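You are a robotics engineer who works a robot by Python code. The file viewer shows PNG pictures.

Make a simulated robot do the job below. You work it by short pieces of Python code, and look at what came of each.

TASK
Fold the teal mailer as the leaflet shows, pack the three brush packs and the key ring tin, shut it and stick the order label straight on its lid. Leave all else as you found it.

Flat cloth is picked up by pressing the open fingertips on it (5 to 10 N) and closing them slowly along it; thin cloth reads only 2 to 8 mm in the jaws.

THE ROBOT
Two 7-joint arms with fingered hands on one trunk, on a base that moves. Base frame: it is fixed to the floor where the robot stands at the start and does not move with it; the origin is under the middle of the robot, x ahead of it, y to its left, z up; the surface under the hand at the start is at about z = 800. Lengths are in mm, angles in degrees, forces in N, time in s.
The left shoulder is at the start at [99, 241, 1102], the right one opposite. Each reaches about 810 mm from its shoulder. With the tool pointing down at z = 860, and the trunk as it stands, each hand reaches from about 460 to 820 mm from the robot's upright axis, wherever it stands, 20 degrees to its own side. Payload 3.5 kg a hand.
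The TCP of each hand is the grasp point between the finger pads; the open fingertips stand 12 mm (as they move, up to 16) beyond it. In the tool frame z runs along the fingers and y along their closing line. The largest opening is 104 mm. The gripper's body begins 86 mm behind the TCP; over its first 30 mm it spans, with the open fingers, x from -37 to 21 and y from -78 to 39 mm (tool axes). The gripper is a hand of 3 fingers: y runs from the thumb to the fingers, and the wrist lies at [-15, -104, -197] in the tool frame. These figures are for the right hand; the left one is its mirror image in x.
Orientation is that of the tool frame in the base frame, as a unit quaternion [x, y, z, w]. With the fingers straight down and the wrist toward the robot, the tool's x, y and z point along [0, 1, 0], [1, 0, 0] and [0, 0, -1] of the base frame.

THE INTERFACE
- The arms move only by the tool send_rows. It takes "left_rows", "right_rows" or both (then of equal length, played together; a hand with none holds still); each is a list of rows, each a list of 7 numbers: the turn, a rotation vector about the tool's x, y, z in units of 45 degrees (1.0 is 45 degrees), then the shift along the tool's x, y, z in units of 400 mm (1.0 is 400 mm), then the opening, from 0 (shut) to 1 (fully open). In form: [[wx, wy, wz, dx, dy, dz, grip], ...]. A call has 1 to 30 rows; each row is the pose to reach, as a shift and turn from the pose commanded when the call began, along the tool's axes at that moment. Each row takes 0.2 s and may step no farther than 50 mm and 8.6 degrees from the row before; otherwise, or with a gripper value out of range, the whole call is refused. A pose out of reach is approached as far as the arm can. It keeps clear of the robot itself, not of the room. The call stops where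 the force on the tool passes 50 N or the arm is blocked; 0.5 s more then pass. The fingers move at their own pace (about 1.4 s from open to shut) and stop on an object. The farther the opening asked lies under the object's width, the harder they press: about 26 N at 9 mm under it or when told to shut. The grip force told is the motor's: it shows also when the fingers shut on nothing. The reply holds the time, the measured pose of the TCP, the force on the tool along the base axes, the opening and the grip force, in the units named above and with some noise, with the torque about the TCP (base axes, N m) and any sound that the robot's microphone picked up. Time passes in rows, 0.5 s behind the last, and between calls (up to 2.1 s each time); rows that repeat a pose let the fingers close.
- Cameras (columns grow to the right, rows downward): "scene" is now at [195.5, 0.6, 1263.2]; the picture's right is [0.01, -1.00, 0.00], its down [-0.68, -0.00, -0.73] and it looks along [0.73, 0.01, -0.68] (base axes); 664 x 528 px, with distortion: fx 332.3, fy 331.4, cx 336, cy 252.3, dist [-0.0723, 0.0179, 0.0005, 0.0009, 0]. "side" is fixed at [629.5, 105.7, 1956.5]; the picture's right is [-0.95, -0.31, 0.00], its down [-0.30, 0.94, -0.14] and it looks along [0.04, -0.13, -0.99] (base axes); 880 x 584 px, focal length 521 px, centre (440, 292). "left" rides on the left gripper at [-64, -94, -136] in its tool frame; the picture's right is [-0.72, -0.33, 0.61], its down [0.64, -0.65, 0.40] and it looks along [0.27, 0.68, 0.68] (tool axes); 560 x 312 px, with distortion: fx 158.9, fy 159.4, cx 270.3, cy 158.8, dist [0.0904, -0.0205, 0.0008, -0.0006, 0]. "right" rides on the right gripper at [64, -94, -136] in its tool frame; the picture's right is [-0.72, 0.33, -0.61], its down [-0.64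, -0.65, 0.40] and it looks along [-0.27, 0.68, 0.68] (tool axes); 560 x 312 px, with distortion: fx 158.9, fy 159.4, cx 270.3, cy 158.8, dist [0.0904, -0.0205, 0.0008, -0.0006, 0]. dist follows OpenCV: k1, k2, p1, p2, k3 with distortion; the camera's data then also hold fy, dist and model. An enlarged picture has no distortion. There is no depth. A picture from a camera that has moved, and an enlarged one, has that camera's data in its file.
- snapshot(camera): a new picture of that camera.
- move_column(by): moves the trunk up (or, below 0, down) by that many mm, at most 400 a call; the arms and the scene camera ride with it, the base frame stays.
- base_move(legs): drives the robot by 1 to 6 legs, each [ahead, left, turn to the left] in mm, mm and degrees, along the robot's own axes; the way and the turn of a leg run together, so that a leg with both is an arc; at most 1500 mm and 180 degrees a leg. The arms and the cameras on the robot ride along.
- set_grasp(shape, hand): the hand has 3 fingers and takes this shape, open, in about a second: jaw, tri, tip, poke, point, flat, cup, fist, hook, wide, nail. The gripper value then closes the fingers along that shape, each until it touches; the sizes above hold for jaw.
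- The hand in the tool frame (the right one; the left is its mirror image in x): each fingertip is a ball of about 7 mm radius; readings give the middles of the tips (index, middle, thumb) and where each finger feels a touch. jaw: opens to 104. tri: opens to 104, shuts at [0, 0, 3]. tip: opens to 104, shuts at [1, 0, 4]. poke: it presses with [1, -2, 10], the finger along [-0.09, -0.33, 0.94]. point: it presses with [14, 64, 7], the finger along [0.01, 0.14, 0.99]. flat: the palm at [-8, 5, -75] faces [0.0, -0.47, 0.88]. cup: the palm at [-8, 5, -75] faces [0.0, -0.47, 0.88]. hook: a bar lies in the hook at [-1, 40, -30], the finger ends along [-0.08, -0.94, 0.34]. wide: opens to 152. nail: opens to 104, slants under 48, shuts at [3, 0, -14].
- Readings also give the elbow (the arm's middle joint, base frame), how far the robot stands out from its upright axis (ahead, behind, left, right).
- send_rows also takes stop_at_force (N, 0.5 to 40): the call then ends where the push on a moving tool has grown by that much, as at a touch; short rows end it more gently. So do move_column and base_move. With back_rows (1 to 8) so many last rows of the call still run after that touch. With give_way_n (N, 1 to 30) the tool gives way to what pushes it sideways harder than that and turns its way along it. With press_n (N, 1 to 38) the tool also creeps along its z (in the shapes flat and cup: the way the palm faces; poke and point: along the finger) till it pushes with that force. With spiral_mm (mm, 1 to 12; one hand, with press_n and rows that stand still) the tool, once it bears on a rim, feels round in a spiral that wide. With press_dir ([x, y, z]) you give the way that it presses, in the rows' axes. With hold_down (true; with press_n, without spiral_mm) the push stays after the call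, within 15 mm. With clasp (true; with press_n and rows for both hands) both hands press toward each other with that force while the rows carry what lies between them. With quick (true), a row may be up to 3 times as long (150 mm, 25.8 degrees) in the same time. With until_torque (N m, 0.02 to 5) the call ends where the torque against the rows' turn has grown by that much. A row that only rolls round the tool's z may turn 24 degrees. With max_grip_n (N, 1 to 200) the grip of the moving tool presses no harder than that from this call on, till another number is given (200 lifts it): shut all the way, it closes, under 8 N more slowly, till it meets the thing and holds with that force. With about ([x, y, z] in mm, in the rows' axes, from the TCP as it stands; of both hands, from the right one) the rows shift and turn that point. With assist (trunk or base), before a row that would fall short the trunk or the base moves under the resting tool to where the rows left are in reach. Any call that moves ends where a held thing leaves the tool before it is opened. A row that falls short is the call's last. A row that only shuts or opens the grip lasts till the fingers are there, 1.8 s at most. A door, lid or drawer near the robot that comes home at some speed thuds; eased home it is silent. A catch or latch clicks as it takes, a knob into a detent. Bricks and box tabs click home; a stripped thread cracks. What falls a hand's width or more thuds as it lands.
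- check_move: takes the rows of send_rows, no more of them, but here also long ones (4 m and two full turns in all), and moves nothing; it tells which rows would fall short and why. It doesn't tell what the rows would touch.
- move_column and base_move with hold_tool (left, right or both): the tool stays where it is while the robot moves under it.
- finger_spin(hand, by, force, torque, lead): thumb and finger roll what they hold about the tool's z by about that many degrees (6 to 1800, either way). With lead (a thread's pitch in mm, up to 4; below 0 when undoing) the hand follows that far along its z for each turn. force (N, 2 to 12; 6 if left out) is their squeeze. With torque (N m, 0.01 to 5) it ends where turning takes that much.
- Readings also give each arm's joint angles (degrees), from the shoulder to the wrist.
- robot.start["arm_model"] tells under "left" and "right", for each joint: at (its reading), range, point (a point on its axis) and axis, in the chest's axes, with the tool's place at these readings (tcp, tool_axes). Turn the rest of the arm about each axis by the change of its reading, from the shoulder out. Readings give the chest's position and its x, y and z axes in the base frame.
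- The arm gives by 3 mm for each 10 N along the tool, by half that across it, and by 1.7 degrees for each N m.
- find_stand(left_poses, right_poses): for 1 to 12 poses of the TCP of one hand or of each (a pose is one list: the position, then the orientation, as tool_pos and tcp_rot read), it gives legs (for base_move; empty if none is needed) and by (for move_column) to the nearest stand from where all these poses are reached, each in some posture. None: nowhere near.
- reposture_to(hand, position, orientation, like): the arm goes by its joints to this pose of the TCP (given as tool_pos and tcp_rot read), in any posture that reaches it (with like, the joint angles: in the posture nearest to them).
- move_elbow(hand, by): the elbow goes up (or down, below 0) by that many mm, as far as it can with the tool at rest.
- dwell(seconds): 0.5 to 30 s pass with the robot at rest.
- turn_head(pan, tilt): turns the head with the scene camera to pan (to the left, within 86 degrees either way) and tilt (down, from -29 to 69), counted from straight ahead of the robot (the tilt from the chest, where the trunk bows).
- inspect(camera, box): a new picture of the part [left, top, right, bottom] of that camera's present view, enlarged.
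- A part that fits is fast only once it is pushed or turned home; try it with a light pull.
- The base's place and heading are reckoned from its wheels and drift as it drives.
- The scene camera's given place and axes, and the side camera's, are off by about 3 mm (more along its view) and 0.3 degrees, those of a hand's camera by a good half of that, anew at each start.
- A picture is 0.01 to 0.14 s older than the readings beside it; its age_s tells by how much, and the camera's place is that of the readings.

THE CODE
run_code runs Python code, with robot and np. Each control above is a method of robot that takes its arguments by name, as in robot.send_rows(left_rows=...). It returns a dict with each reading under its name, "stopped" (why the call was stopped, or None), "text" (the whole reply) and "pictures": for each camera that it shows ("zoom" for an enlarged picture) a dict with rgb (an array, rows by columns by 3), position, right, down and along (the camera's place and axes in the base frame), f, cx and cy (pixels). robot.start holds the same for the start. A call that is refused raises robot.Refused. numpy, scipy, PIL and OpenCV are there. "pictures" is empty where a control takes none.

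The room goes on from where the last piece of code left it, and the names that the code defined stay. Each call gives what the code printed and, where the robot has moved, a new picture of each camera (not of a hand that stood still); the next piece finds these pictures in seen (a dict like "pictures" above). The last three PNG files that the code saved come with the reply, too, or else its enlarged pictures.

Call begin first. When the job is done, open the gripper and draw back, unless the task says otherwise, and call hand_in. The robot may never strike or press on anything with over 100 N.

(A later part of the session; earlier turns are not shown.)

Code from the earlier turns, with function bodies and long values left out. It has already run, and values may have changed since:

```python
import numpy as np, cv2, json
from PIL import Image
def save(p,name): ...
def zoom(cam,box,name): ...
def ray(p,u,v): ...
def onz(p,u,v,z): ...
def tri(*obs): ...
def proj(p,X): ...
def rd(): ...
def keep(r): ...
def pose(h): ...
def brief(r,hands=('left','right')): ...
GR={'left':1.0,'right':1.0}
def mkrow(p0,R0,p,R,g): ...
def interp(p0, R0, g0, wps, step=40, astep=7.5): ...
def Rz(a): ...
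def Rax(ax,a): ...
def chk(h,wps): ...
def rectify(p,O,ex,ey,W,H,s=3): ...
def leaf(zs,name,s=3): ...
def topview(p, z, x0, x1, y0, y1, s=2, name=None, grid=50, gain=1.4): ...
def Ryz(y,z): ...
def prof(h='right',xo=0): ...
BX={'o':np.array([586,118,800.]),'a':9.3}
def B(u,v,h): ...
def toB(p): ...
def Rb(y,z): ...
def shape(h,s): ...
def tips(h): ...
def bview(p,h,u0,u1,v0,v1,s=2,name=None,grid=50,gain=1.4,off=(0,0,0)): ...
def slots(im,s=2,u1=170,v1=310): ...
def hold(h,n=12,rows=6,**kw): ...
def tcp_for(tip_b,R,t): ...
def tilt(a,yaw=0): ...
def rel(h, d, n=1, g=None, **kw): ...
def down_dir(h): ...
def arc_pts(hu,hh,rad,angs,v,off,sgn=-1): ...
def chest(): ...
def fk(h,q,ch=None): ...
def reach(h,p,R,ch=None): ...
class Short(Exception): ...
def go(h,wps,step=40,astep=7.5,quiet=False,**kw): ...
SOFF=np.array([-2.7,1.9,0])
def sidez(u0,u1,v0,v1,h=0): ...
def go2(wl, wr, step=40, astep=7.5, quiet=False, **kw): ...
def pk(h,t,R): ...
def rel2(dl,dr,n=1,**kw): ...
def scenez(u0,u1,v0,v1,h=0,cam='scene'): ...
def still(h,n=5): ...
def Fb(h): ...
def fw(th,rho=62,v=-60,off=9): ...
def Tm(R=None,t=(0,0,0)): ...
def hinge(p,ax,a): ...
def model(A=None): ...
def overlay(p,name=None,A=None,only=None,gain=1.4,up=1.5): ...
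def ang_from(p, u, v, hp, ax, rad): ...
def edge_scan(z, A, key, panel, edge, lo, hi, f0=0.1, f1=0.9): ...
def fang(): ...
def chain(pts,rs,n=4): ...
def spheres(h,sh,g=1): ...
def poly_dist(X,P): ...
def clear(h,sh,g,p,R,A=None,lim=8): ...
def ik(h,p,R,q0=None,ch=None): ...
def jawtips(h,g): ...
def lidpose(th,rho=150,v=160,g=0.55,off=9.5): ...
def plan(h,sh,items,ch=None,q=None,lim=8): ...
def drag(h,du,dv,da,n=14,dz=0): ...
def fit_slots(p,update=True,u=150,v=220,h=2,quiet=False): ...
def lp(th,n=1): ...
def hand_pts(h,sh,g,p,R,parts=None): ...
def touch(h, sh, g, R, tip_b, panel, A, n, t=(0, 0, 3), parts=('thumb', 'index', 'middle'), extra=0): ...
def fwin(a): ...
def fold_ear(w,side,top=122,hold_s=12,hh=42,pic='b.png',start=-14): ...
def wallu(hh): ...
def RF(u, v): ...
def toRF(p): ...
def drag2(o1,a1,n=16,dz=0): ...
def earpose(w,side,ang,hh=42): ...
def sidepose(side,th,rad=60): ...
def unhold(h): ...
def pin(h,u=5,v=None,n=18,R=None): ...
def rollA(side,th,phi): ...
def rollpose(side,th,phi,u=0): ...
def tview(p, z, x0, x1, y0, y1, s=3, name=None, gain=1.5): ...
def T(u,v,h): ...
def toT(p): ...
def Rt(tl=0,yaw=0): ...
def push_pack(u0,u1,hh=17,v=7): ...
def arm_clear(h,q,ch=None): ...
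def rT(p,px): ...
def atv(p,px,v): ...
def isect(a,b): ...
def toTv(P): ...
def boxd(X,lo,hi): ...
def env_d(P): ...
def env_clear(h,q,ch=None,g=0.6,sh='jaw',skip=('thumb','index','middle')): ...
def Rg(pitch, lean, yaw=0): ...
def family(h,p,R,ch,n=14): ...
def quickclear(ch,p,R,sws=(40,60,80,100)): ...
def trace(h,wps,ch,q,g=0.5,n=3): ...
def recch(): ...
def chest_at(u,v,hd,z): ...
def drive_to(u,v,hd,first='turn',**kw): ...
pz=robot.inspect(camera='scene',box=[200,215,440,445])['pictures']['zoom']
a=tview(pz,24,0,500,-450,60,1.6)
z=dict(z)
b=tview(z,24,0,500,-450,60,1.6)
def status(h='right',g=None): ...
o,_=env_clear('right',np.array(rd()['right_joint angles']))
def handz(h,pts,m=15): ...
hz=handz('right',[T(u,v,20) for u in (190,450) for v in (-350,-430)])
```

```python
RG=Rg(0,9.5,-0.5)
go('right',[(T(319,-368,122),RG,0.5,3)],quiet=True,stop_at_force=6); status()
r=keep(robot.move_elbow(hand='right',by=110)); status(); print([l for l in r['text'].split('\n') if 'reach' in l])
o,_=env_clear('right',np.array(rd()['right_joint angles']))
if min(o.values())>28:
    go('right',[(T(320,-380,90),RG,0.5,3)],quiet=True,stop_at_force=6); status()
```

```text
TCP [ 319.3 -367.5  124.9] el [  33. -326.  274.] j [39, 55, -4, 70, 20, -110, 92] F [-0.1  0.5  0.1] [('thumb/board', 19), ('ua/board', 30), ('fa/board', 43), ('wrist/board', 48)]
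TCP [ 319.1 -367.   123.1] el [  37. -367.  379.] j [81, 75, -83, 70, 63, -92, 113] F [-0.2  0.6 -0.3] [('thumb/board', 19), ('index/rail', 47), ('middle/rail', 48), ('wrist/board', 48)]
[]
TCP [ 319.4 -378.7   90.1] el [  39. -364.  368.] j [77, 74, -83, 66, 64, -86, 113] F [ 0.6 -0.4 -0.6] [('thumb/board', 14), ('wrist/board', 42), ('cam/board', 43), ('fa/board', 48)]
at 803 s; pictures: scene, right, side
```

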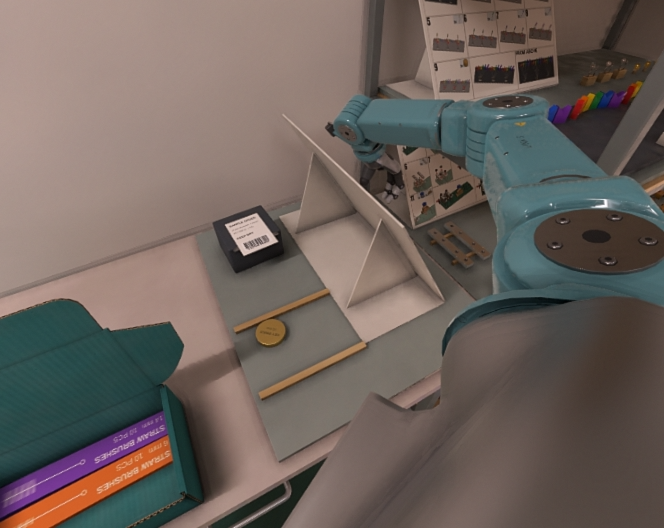

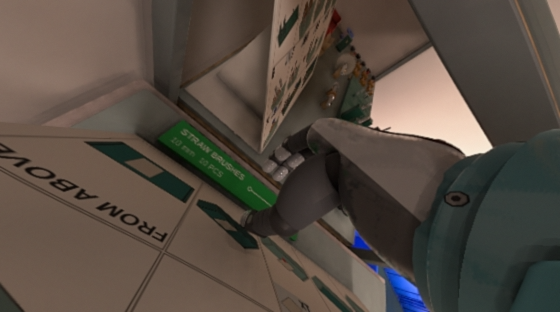

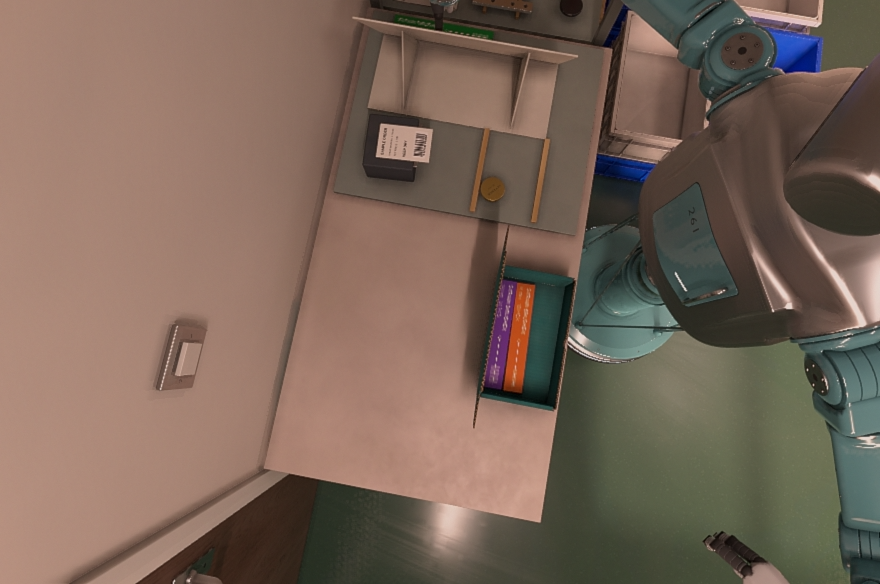

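```python
go('right',[(T(320,-398,52),RG,0.5,4)],quiet=True,stop_at_force=5); status()
def ttips(h='right'):
    p,R=pose(h); return np.round(np.array([toT(p+R.apply(t)) for t in rd()[h+'_fingertips']]),1)
print(ttips())
hz2=handz('right',[T(u,v,20) for u in (250,460) for v in (-340,-440)],m=8)
Image.fromarray(cv2.resize(np.clip(hz2['rgb']*1.8,0,255).astype(np.uint8),None,fx=2,fy=2,interpolation=cv2.INTER_CUBIC)).save('a.png')
Image.fromarray(cv2.resize(np.clip(hz['rgb']*1.8,0,255).astype(np.uint8),None,fx=2,fy=2,interpolation=cv2.INTER_CUBIC)).save('c.png')
tview(hz2,24,270,470,-450,-330,4,'b.png',gain=1.8); print(toT(hz2['position']),toT(hz['position']))
```

```text
TCP [ 320.9 -400.    52.5] el [  42. -357.  354.] j [72, 71, -84, 58, 66, -78, 110] F [-0.8  1.  -0.4] [('thumb/board', 12), ('middle/table', 26), ('index/table', 26), ('thumb/table', 37)]
[[ 326.  -432.3   43.2]
 [ 310.7 -431.7   43.7]
 [ 322.  -367.2   55.4]]
[ 383.7 -329.7  203.2] [ 379.2 -283.4  303.5]
at 805 s; pictures: scene, right, side, a.png, c.png, b.png
```

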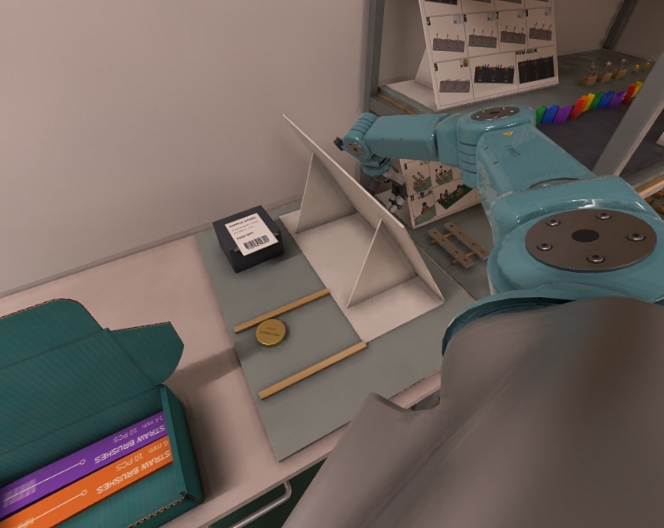

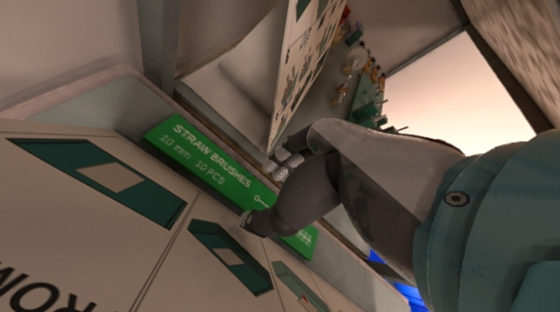

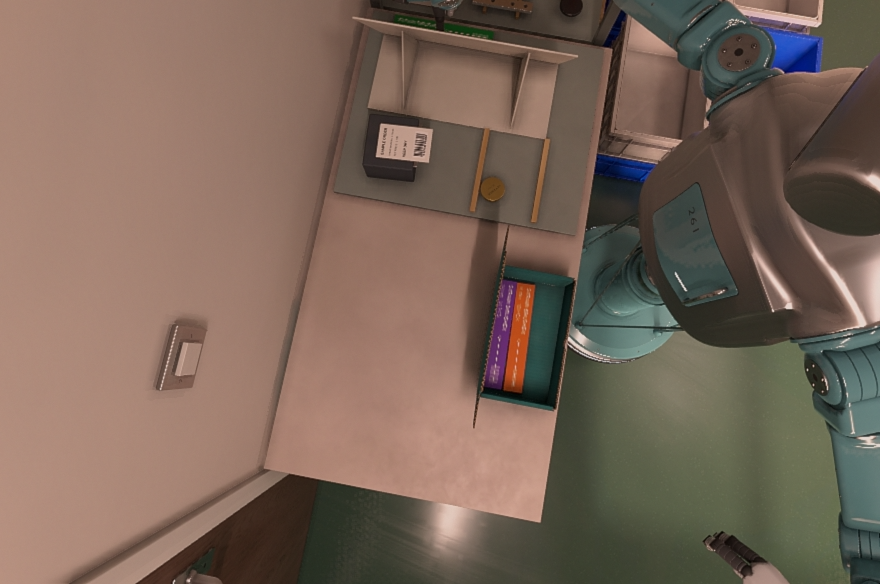

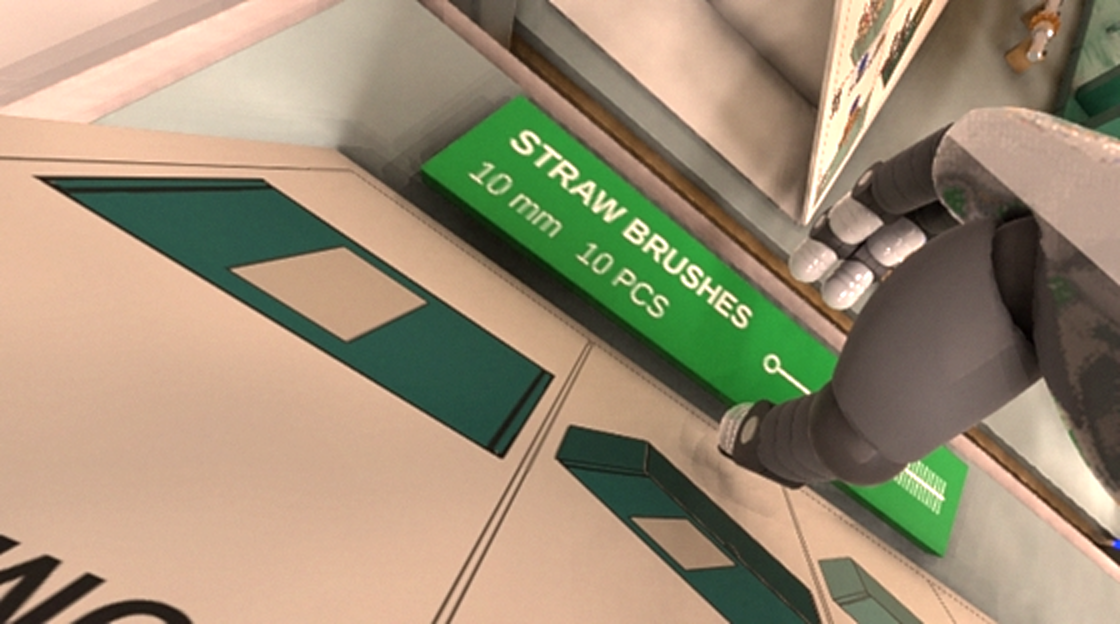

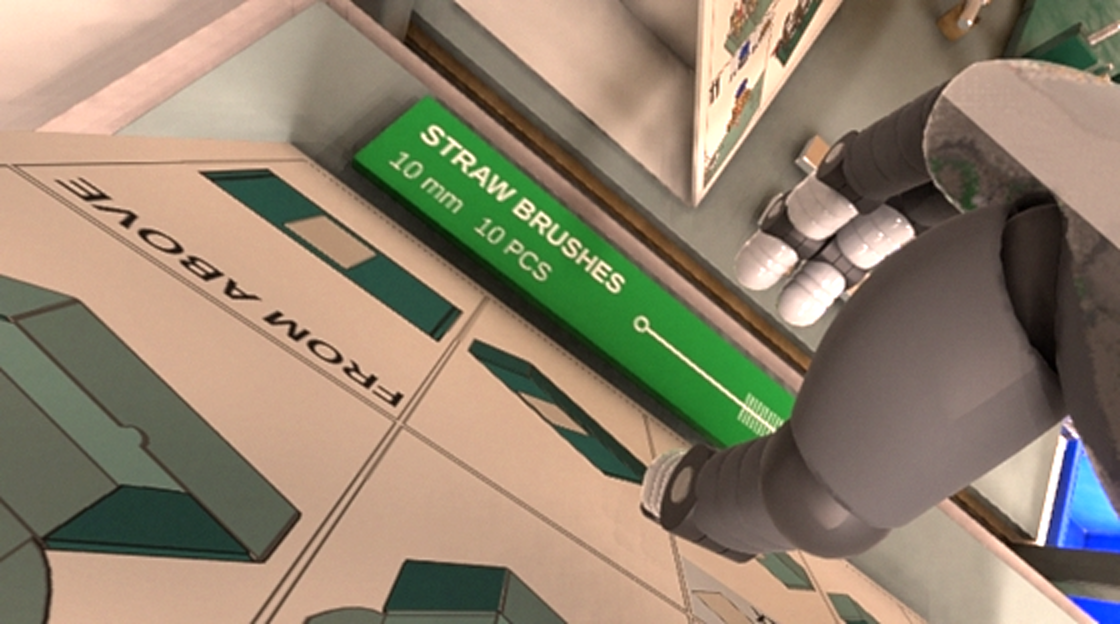

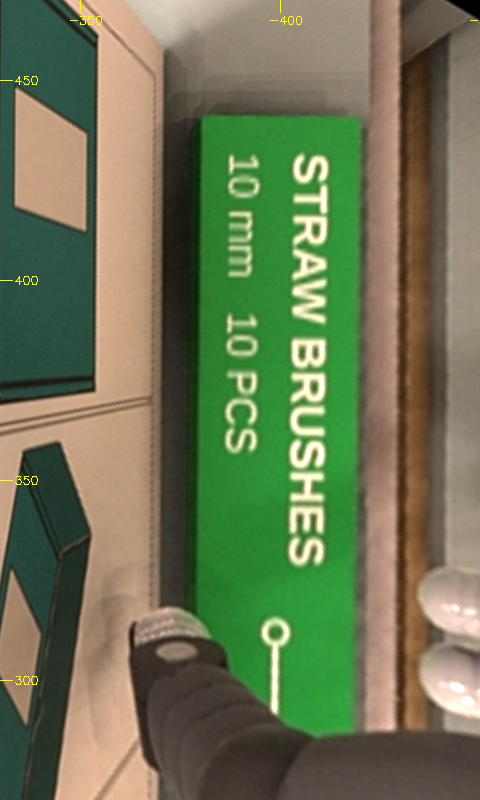

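```python
def tri2(pa,a,pb,b):
    o1,d1=ray(pa,*a); o2,d2=ray(pb,*b); t=np.linalg.lstsq(np.array([d1,-d2]).T,o2-o1,rcond=None)[0]
    x1,x2=o1+d1*t[0],o2+d2*t[1]; return np.round(toT((x1+x2)/2),1),round(float(np.linalg.norm(x1-x2)),1)
f=lambda x,y:((x+0.5)/2-0.5,(y+0.5)/2-0.5)
for n,a,b in [('stand corner',(806,222),(697,205)),('pack far R',(523,97),(426,97)),('pack far L',(422,166),(355,152)),('ring',(771,364),(641,324)),('fig TL',(38,177),(202,172)),('fig BL',(503,456),(441,341)),('fig BR',(554,375),(462,310)),('board corner',(340,149),(296,145)),('grid',(590,345),(486,298))]:
    print(n,tri2(hz2,f(*a),hz,f(*b)))
print(toT(onz(hz2,*f(970,464),824)),toT(onz(hz2,*f(944,556),824)))
```

```text
stand corner (array([ 307.5, -513.1,  -50.6]), 2.1)
pack far R (array([ 440.5, -420.2,   20.7]), 2.4)
pack far L (array([ 442.2, -382.2,   20.6]), 0.4)
ring (array([ 311.9, -398.1,   23.3]), 1.2)
fig TL (array([ 446.5, -329.5,   92. ]), 0.9)
fig BL (array([ 374.1, -329.7,   87.5]), 0.3)
fig BR (array([ 374.3, -350.1,   50.3]), 0.5)
board corner (array([ 456.7, -370.9,   23.5]), 1.6)
grid (array([ 369.7, -367.1,   21. ]), 0.7)
[ 200.9 -418.8   24. ] [ 201.6 -378.1   24. ]
at 805 s; pictures: none, as the robot has not moved
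```

```python
RG=Rg(0,6.5,-0.4)
go('right',[(T(321,-404,42),RG,0.5,3)],quiet=True,stop_at_force=5); status(); print(ttips())
def relT(h,d,n=1,g=None,**kw):
    return rel(h,Rz(7.2-BX['a']).apply(d),n,g,**kw)
th=ttips()[2]; r=relT('right',[321-th[0],-372.5-th[1],29-th[2]],6,stop_at_force=3.5); status(); print(ttips(),r['stopped'])
r=relT('right',[0,-9,-1.5],5,stop_at_force=5); status(); print(ttips(),r['stopped'])
hz2=handz('right',[T(u,v,20) for u in (200,460) for v in (-350,-440)],m=8)
Image.fromarray(cv2.resize(np.clip(hz2['rgb']*1.8,0,255).astype(np.uint8),None,fx=2,fy=2,interpolation=cv2.INTER_CUBIC)).save('a.png')
tview(hz2,24,180,470,-460,-330,3,'b.png',gain=1.8)
```

```text
TCP [ 321.2 -403.5   41.3] el [  47. -349.  347.] j [71, 69, -85, 56, 63, -78, 111] F [ 0.3 -0.3  0.3] [('thumb/board', 8), ('index/table', 19), ('middle/table', 19), ('thumb/table', 24)]
[[ 325.9 -436.3   33.8]
 [ 310.6 -435.6   34.4]
 [ 322.6 -370.7   42.4]]
TCP [ 318.3 -405.8   29. ] el [  47. -347.  342.] j [69, 68, -85, 55, 64, -76, 112] F [-0.  -1.1  1.4] [('thumb/board', 5), ('thumb/table', 11), ('index/table', 13), ('middle/table', 13)]
[[ 322.9 -438.6   21.4]
 [ 307.6 -437.9   22.1]
 [ 318.4 -372.8   29.5]] None
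TCP [ 319.6 -415.1   26.3] el [  48. -346.  340.] j [69, 68, -84, 52, 64, -75, 110] F [-0.3 -0.1  0.2] [('thumb/table', 9), ('thumb/board', 11), ('index/table', 20), ('middle/table', 20)]
[[ 324.3 -447.9   18.7]
 [ 309.  -447.2   19.4]
 [ 319.9 -380.6   26.9]] None
at 809 s; pictures: scene, right, side, a.png, b.png
```

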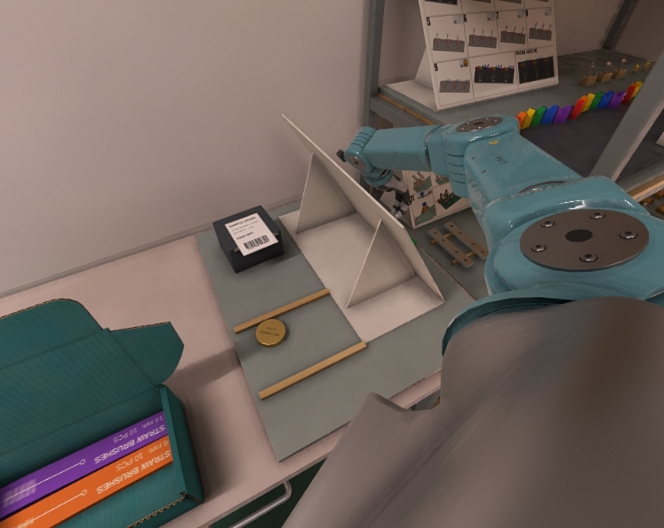

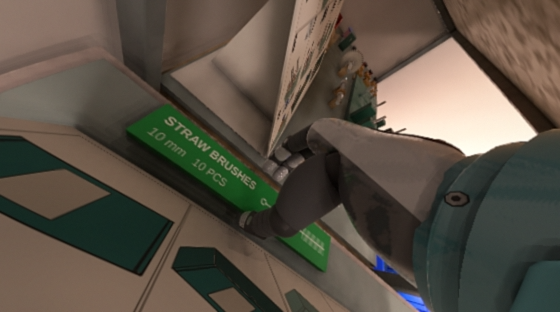

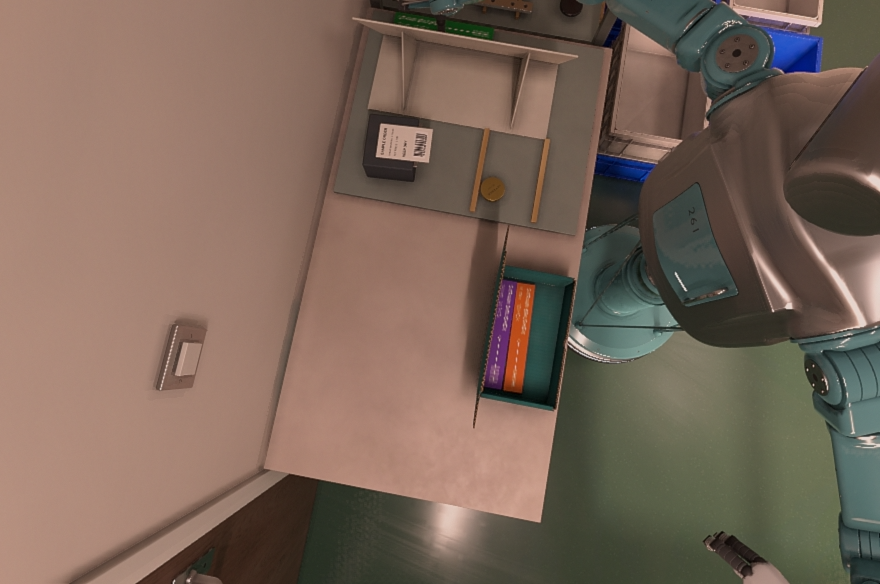

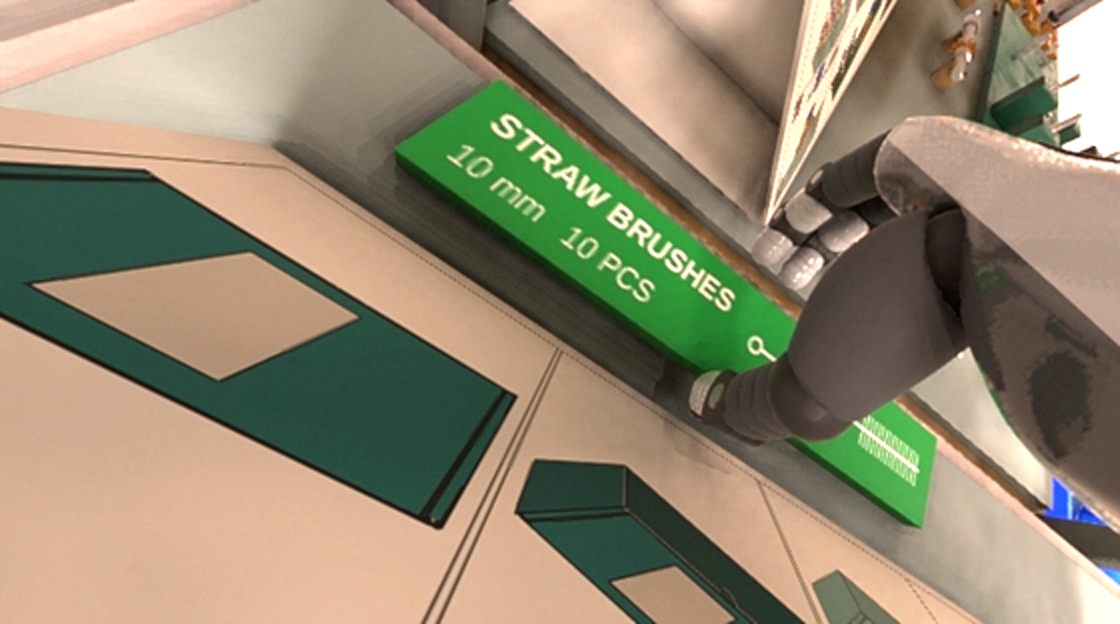

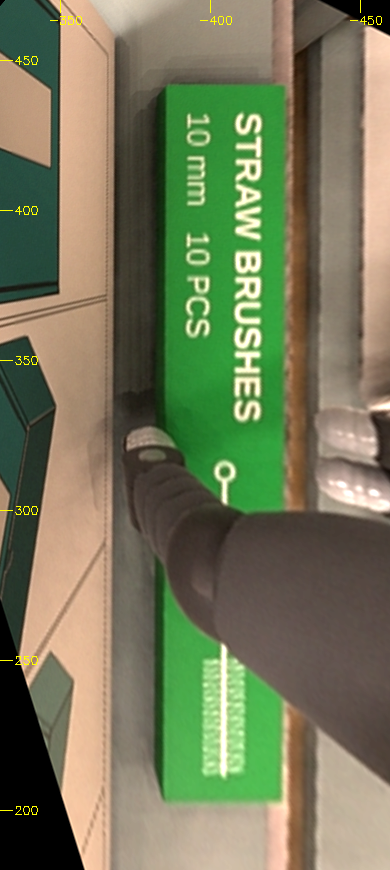

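```python
r=relT('right',[1,-1.5,0],2); r=relT('right',[0,1.5,-7],5,stop_at_force=3.5); status(); print(ttips(),r['stopped'])
p_,R_=pose('right'); d=R_.inv().apply(Rz(7.2).apply([0,3.5,0]))/400
rows=[[0,0,0]+[float(x) for x in d*min(1,(i+1)/4)]+[g] for i,g in enumerate([0.46,0.43,0.40,0.37,0.3,0.2,0.2,0.2,0.2,0.2])]
r=keep(robot.send_rows(right_rows=rows,max_grip_n=14)); GR['right']=0.2; brief(r,('right',)); status(); print(ttips())
hz2=handz('right',[T(u,v,20) for u in (200,460) for v in (-350,-440)],m=8)
Image.fromarray(cv2.resize(np.clip(hz2['rgb']*1.8,0,255).astype(np.uint8),None,fx=2,fy=2,interpolation=cv2.INTER_CUBIC)).save('a.png')
```

```text
TCP [ 320.6 -412.7   20.2] el [  50. -343.  337.] j [68, 67, -84, 51, 64, -74, 110] F [0.4 0.2 0.5] [('thumb/table', 2), ('thumb/board', 7), ('index/table', 18), ('middle/table', 18)]
[[ 325.3 -445.5   12.7]
 [ 310.1 -444.9   13.3]
 [ 320.8 -378.2   20.8]] None
t=813.4 stop=None
 right p=[ 869.6 -666.1  819.5] F=[-0.6  0.2  2.7] w=36.9 gf=13.8 y=[0.11, -0.99, -0.12] z=[-0.02, 0.12, -0.99] j=[68, 67, -84, 52, 64, -75, 110]
  right joints allow a turn about the tool's z of: [20.0, -70.0]
TCP [ 320.8 -409.5   19.5] el [  50. -342.  337.] j [68, 67, -84, 52, 64, -75, 110] F [-0.6  0.3  2.7] [('index/table', -1), ('middle/table', 0), ('thumb/table', 1), ('thumb/board', 17)]
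[[ 326.6 -432.9   13.3]
 [ 309.3 -434.3   13.1]
 [ 321.  -383.7   18.8]]
at 813 s; pictures: scene, right, side, a.png
```

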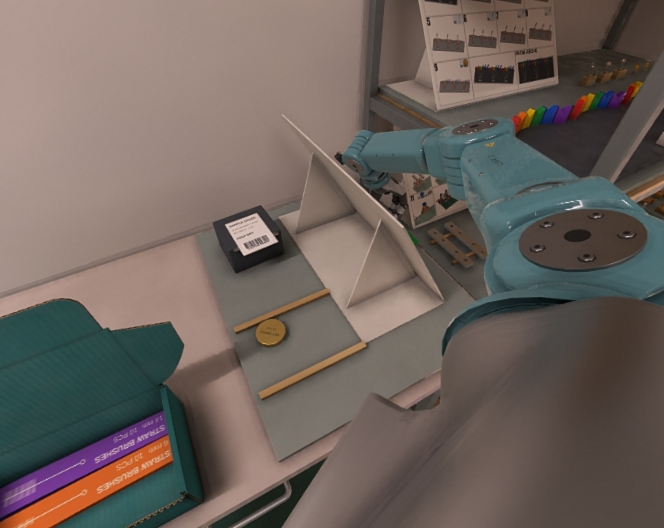

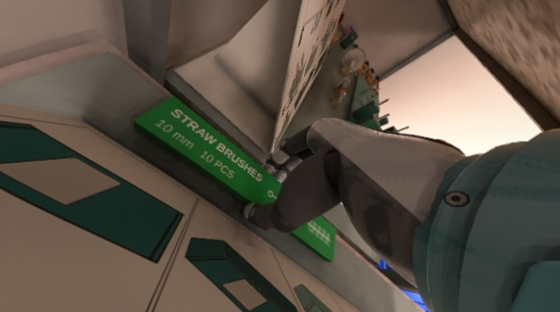

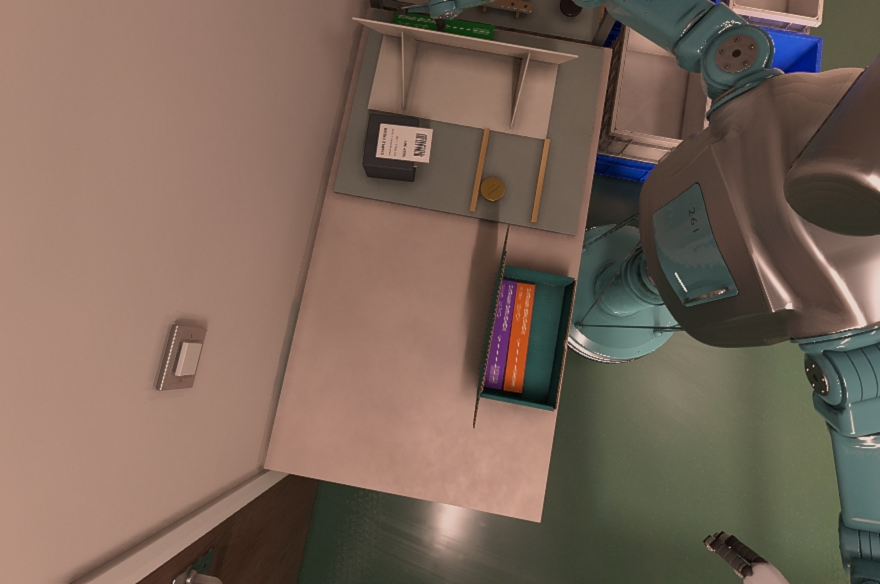

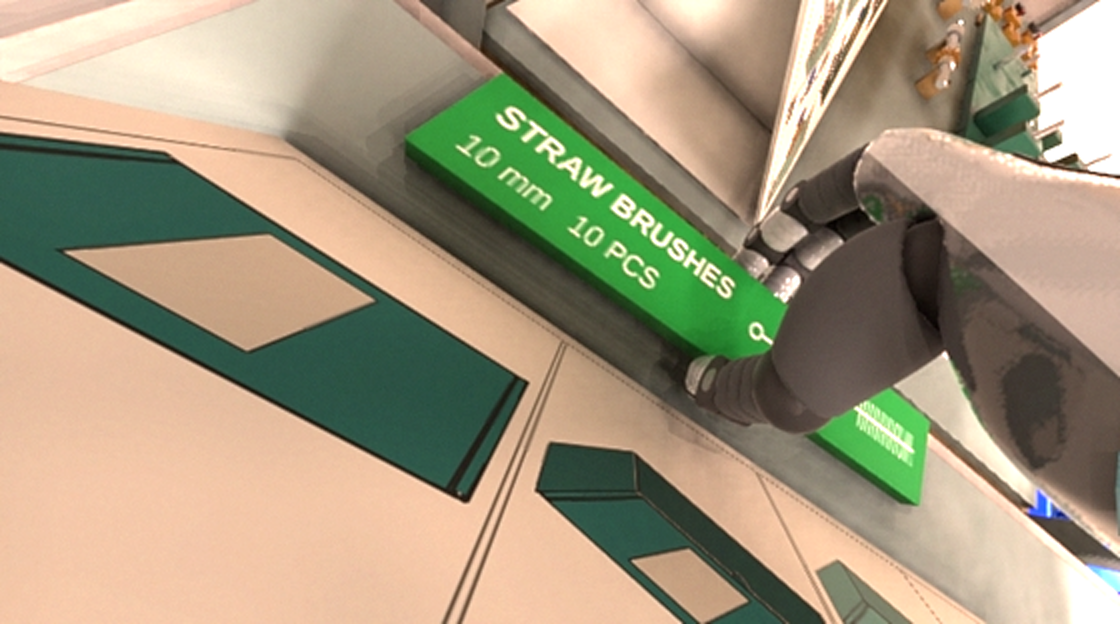

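```python
r=relT('right',[0,4,25],5,stop_at_force=6); brief(r,('right',)); status()
hz2=handz('right',[T(u,v,45) for u in (200,460) for v in (-350,-440)],m=8)
Image.fromarray(cv2.resize(np.clip(hz2['rgb']*1.8,0,255).astype(np.uint8),None,fx=2,fy=2,interpolation=cv2.INTER_CUBIC)).save('a.png')
```

```text
t=814.8 stop=None
 right p=[ 869.5 -662.7  844.8] F=[ 0.1  0.  -0.4] w=37.0 gf=14.2 y=[0.11, -0.99, -0.12] z=[-0.02, 0.11, -0.99] j=[70, 70, -83, 57, 62, -79, 111]
  right joints allow a turn about the tool's z of: [20.0, -70.0]
TCP [ 321.1 -406.2   44.8] el [  45. -352.  348.] j [70, 70, -83, 57, 62, -79, 111] F [ 0.1 -0.  -0.4] [('middle/table', 21), ('index/table', 21), ('thumb/board', 25), ('thumb/table', 26)]
at 815 s; pictures: scene, right, side, a.png
```

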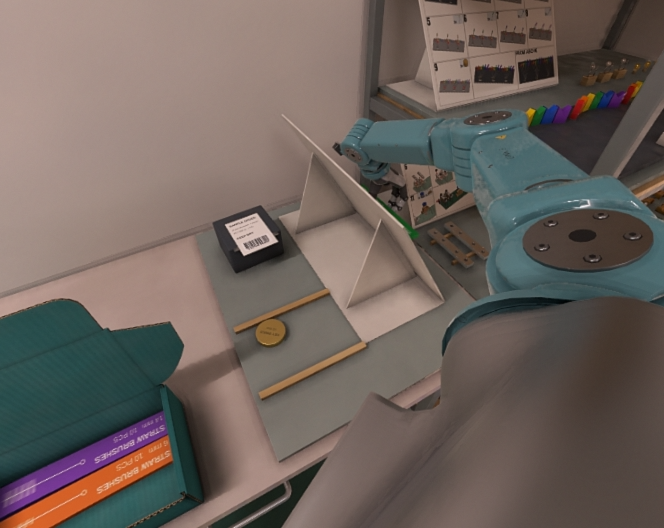

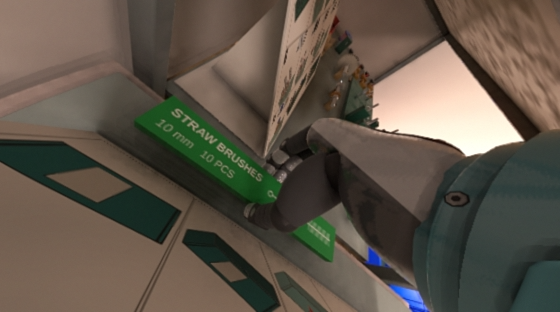

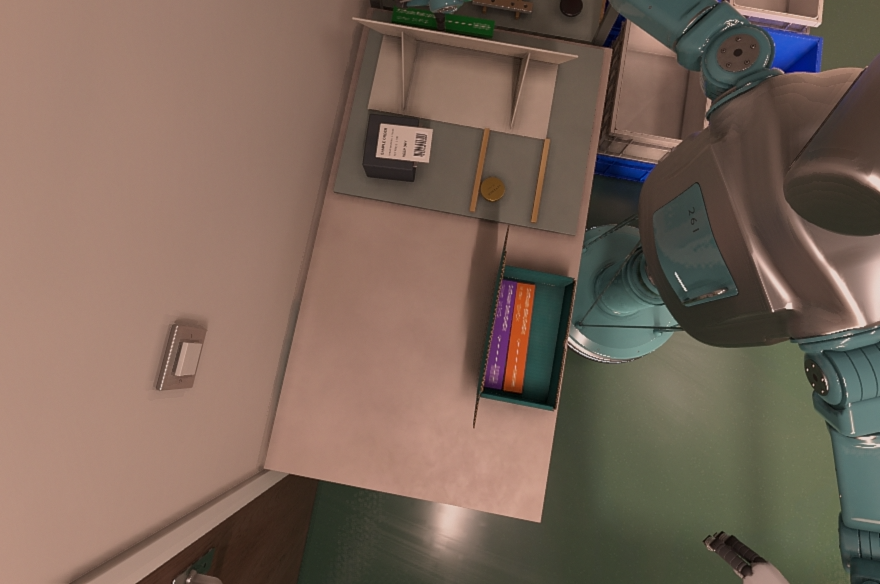

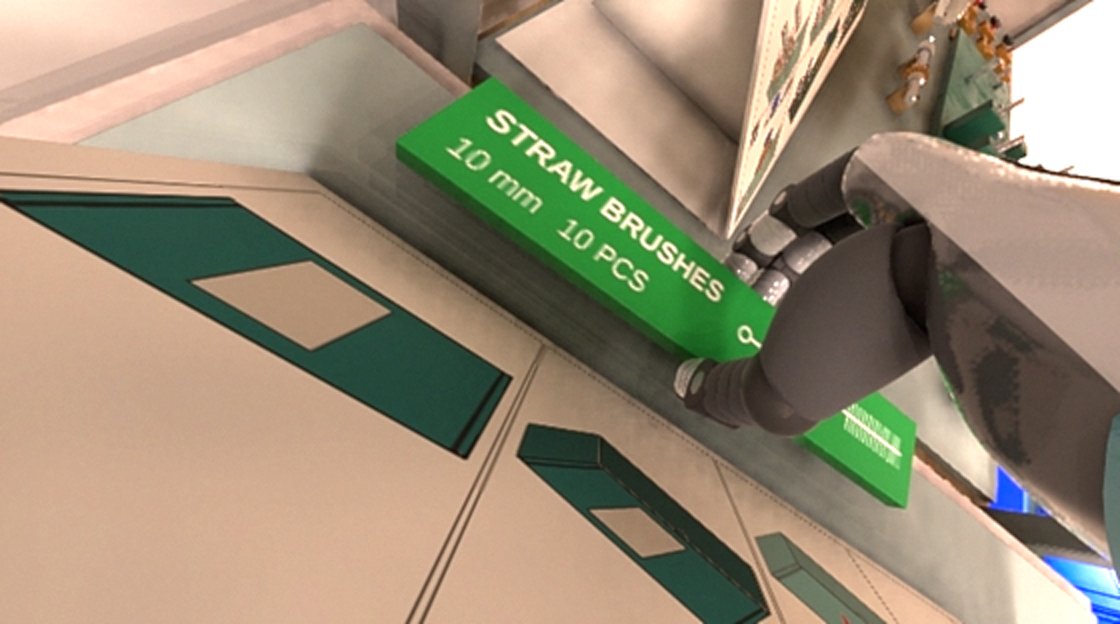

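```python
go('right',[(T(320,-385,90),RG,0.2,3),(T(318,-362,135),RG,0.2,3)],quiet=True,stop_at_force=6); status()
for d in (80,80,90):
    r=keep(robot.move_column(by=d)); status(); print(r['stopped'],r['right_gripper_width'])
    o,_=env_clear('right',np.array(rd()['right_joint angles']))
    if r['stopped'] or min(o.values())<20: break
```

```text
TCP [ 318.  -362.2  137.5] el [  39. -364.  382.] j [80, 74, -80, 72, 60, -95, 114] F [-0.2 -0.3 -0.6] [('thumb/board', 34), ('cam/board', 42), ('wrist/board', 42), ('fa/board', 48)]
TCP [ 318.2 -362.   214.6] el [  30. -351.  412.] j [54, 65, -41, 67, 42, -103, 106] F [ 0.6 -0.8 -0.4] [('middle/rail', 48), ('index/rail', 50), ('palm/rail', 56), ('ua/post', 72)]
None 35.9
TCP [ 316.6 -362.1  294.3] el [  27. -317.  449.] j [45, 52, -14, 62, 17, -109, 93] F [-0.4 -0.2 -0.4] [('middle/rail', 55), ('index/rail', 66), ('palm/rail', 99), ('ua/post', 100)]
None 36.0
TCP [ 316.4 -362.   383.1] el [  31. -279.  518.] j [45, 42, 3, 59, -5, -108, 82] F [ 1.   0.2 -0.6] [('palm/rail', 105), ('middle/rail', 111), ('index/rail', 111), ('wrist/rail', 117)]
None 36.2
at 824 s; pictures: scene, right, left, side
```

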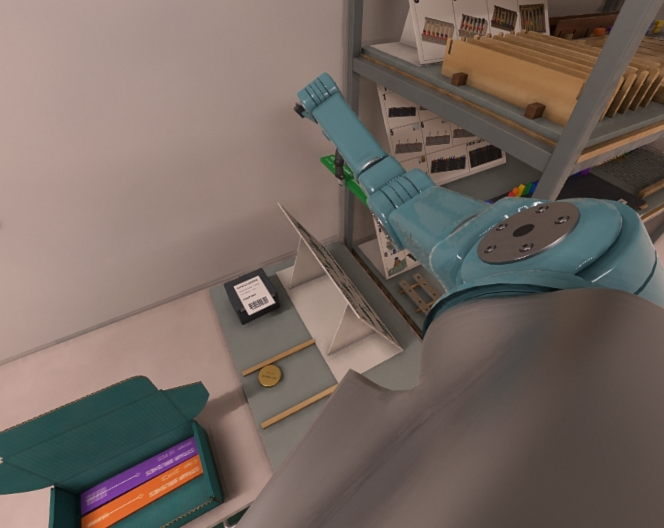

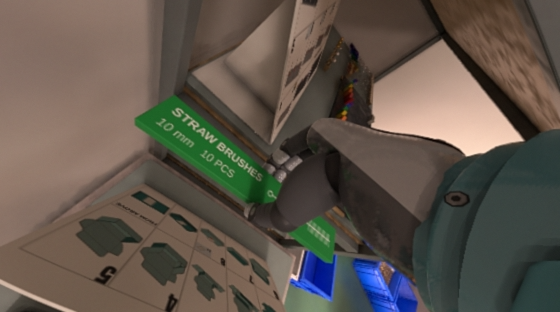

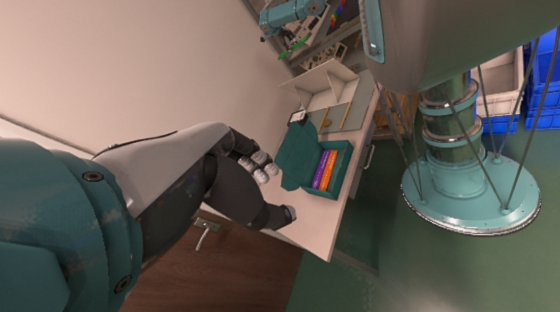

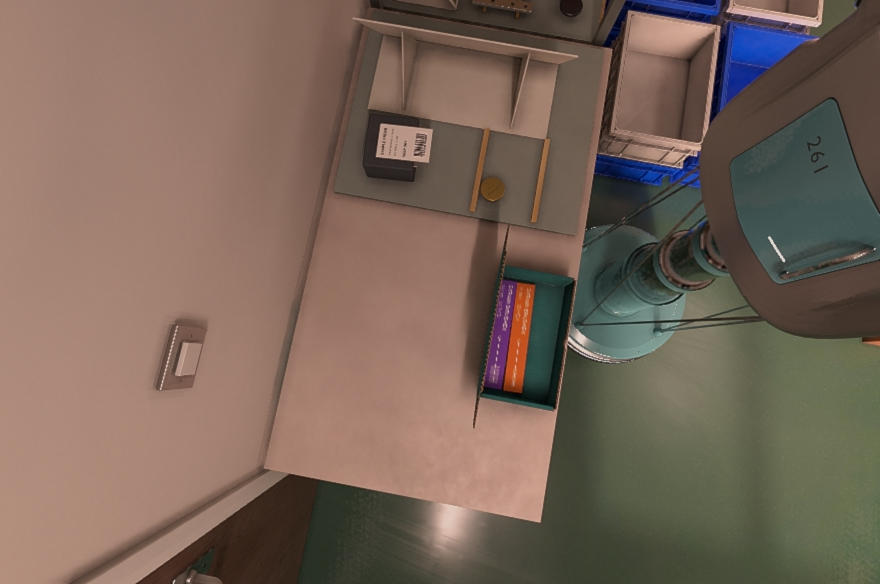

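```python
r=keep(robot.move_elbow(hand='right',by=120)); status()
wp=[(T(300,-170,372),Rg(0,3,20),0.2),(T(250,0,362),Rt(0,-30),0.2)]
trace('right',[pose('right')]+wp,chest(),np.array(rd()['right_joint angles']),g=0.3,n=2)
go('right',wp,step=25,astep=5,quiet=True); status()
```

```text
TCP [ 317.  -362.6  385.2] el [  34. -344.  636.] j [82, 65, -90, 59, 62, -92, 112] F [-0.6 -0.3 -0.2] [('ua/rail', 59), ('fa/rail', 67), ('ua/post', 80), ('fa/post', 88)]
[ 317. -363.  385.] d 534 e 0 [88, 65, -101, 59, 67, -89, 113] [  35. -344.  647.] [('ua/rail', 62), ('fa/rail', 70), ('ua/post', 81)]
[ 308. -266.  379.] d 501 e 0 [91, 61, -106, 73, 67, -91, 121] [  47. -325.  653.] [('ua/rail', 82), ('fa/rail', 90), ('thumb/board', 96)]
[ 300. -170.  372.] d 486 e 0 [92, 51, -109, 78, 66, -92, 126] [  68. -280.  656.] [('middle/board', 82), ('index/board', 83), ('thumb/board', 103)]
[275. -85. 367.] d 454 e 0 [91, 47, -109, 89, 60, -90, 124] [  76. -255.  653.] [('middle/board', 123), ('index/board', 132), ('ua/rail', 149)]
[250.   0. 362.] d 439 e 0 [89, 39, -107, 94, 53, -88, 117] [  83. -218.  644.] [('ua/rail', 184), ('fa/rail', 192), ('middle/board', 196)]
TCP [248.1   1.  361. ] el [  78. -225.  618.] j [81, 40, -96, 94, 47, -93, 113] F [-0.2  0.2 -1. ] [('ua/rail', 175), ('fa/rail', 183), ('ua/post', 192), ('middle/board', 201)]
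at 830 s; pictures: scene, right, side
```

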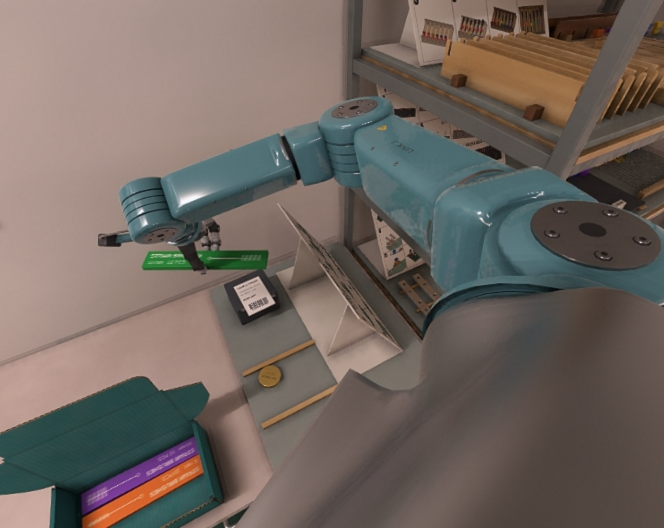

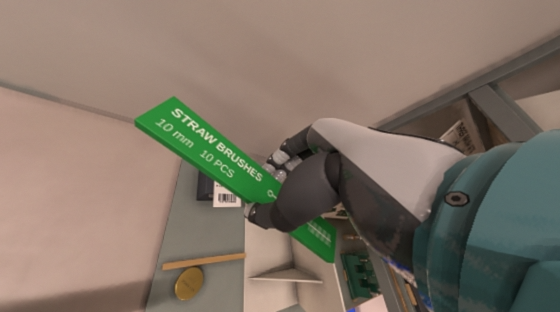

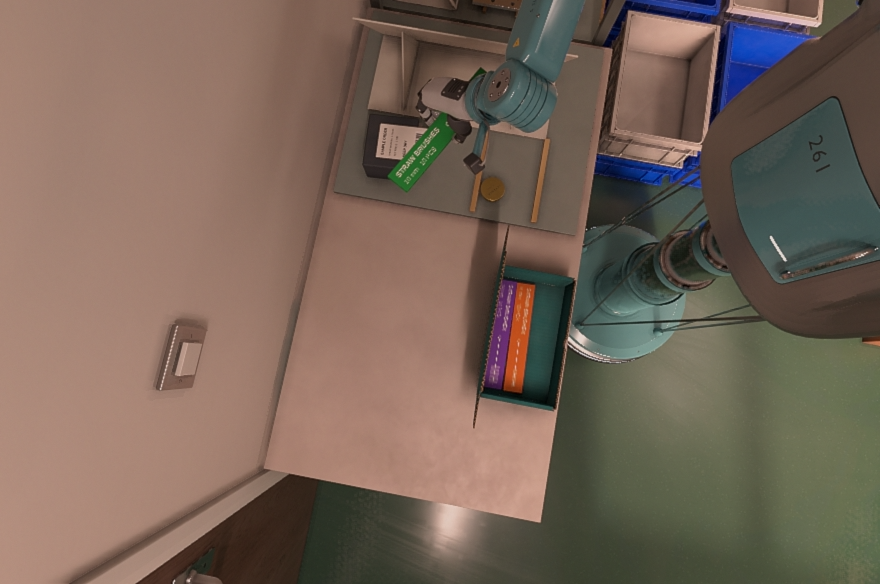

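```python
drive_to(-565,285,0,first='move')
r=keep(robot.turn_head(pan=0,tilt=45))
r=keep(robot.move_column(by=-200)); status()
r=keep(robot.move_column(by=-100,hold_tool='right')); status(); print(r['chest position'],r['right_gripper_width'])
pz=scenez(-100,100,-200,200,100); overlay(pz,'a.png',only=['F','K','SL','SR','IL','IR','lid'])
```

```text
base [-564.  284.    0.] 0.0 None R [-47.  -5. 361.] L [-278.  751.  571.]
TCP [-45.8  -3.6 161.2] el [-314. -119.  302.] j [53, 37, -52, 102, 21, -111, 94] F [-0.5 -0.3 -0.8] [('middle/table', 139), ('index/table', 139), ('thumb/table', 140), ('middle/board', 183)]
TCP [-46.   -3.8 161.5] el [-267. -159.  315.] j [86, 47, -73, 113, 49, -115, 109] F [ 0.2 -0.6  0. ] [('middle/table', 141), ('index/table', 141), ('thumb/table', 142), ('middle/board', 183)]
[-38.5, -81.5, 1161.9] 35.5
at 841 s; pictures: scene, right, left, side, a.png
```

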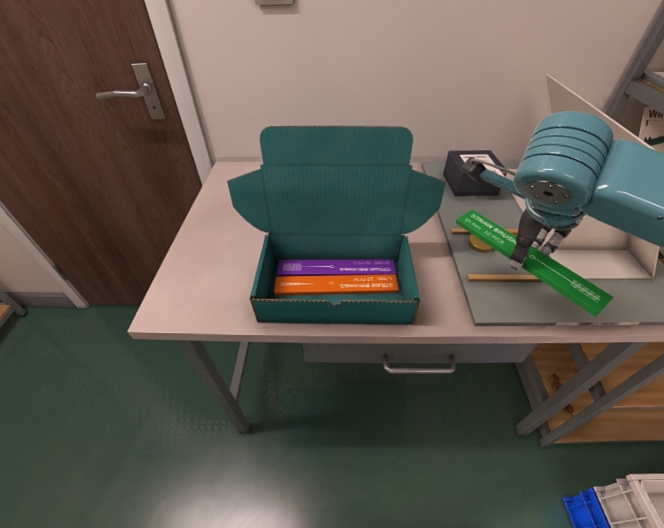

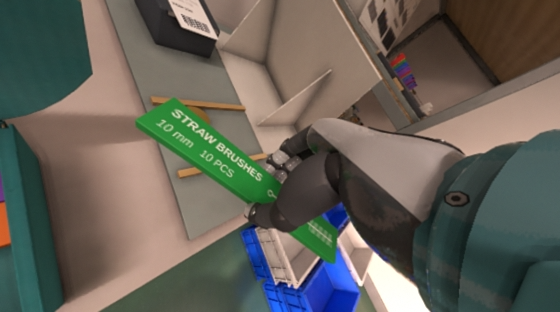

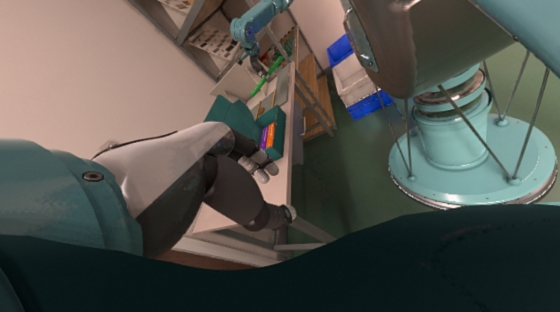

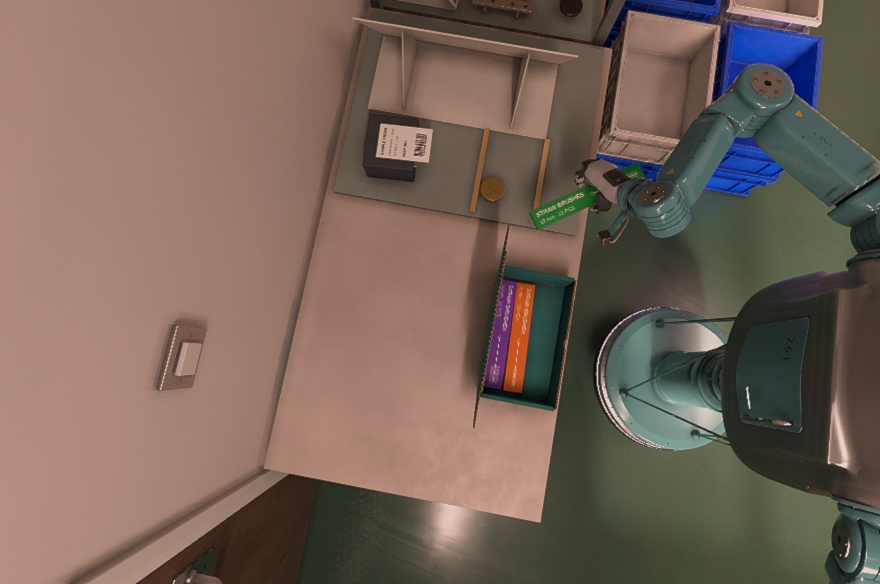

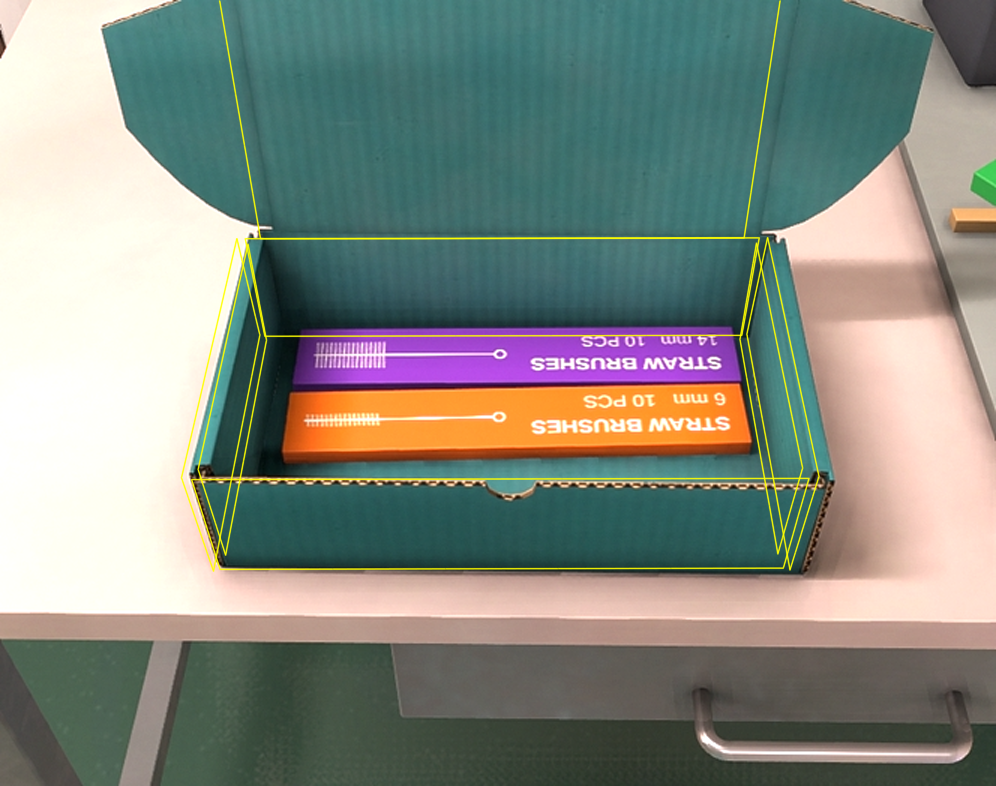

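```python
w=[(B(-50,-150,140),tilt(-3,-20),0.2),(B(-10,-5,125),tilt(-3,0),0.2),(B(18,-5,90),tilt(-3,0),0.2)]
plan('right','jaw',[('a',w[0],None),('b',w[1],None),('c',w[2],None),('d',(B(20,-5,28),tilt(-3,0),0.47),None)],lim=15)
go('right',w,step=30,astep=6)
z=sidez(-100,120,-170,170,100)
a=bview(z,93,-90,90,-150,150,3,grid=20); b=bview(z,75,-90,90,-150,150,3,grid=20)
Image.fromarray(np.vstack([a,b])).save('a.png'); print(toB(pose('right')[0]))
```

```text
a reach 375 err 0 [107, 34, -102, 112, 59, -85, 101] []
b reach 457 err 0 [101, 12, -97, 88, 57, -76, 82] []
c reach 485 err 0 [93, 10, -94, 79, 52, -74, 76] ['middle/lid 14']
d reach 499 err 0 [84, 8, -91, 74, 43, -71, 74] ['index/floor 12', 'index/K 12', 'index/lid 13', 'middle/floor 12', 'middle/K 0', 'middle/lid 4', 'middle/table 15']
t=844.5 stop=None
 right p=[494.5 -14.1 890.9] F=[1.1 0.5 0.1] w=35.6 gf=13.8 y=[0.99, 0.13, -0.06] z=[-0.06, -0.01, -1.0] j=[88, 10, -86, 79, 46, -78, 72]
  right joints allow a turn about the tool's z of: [60.0, -90.0]
[18.  -5.  90.9]
at 845 s; pictures: scene, right, side, a.png
```

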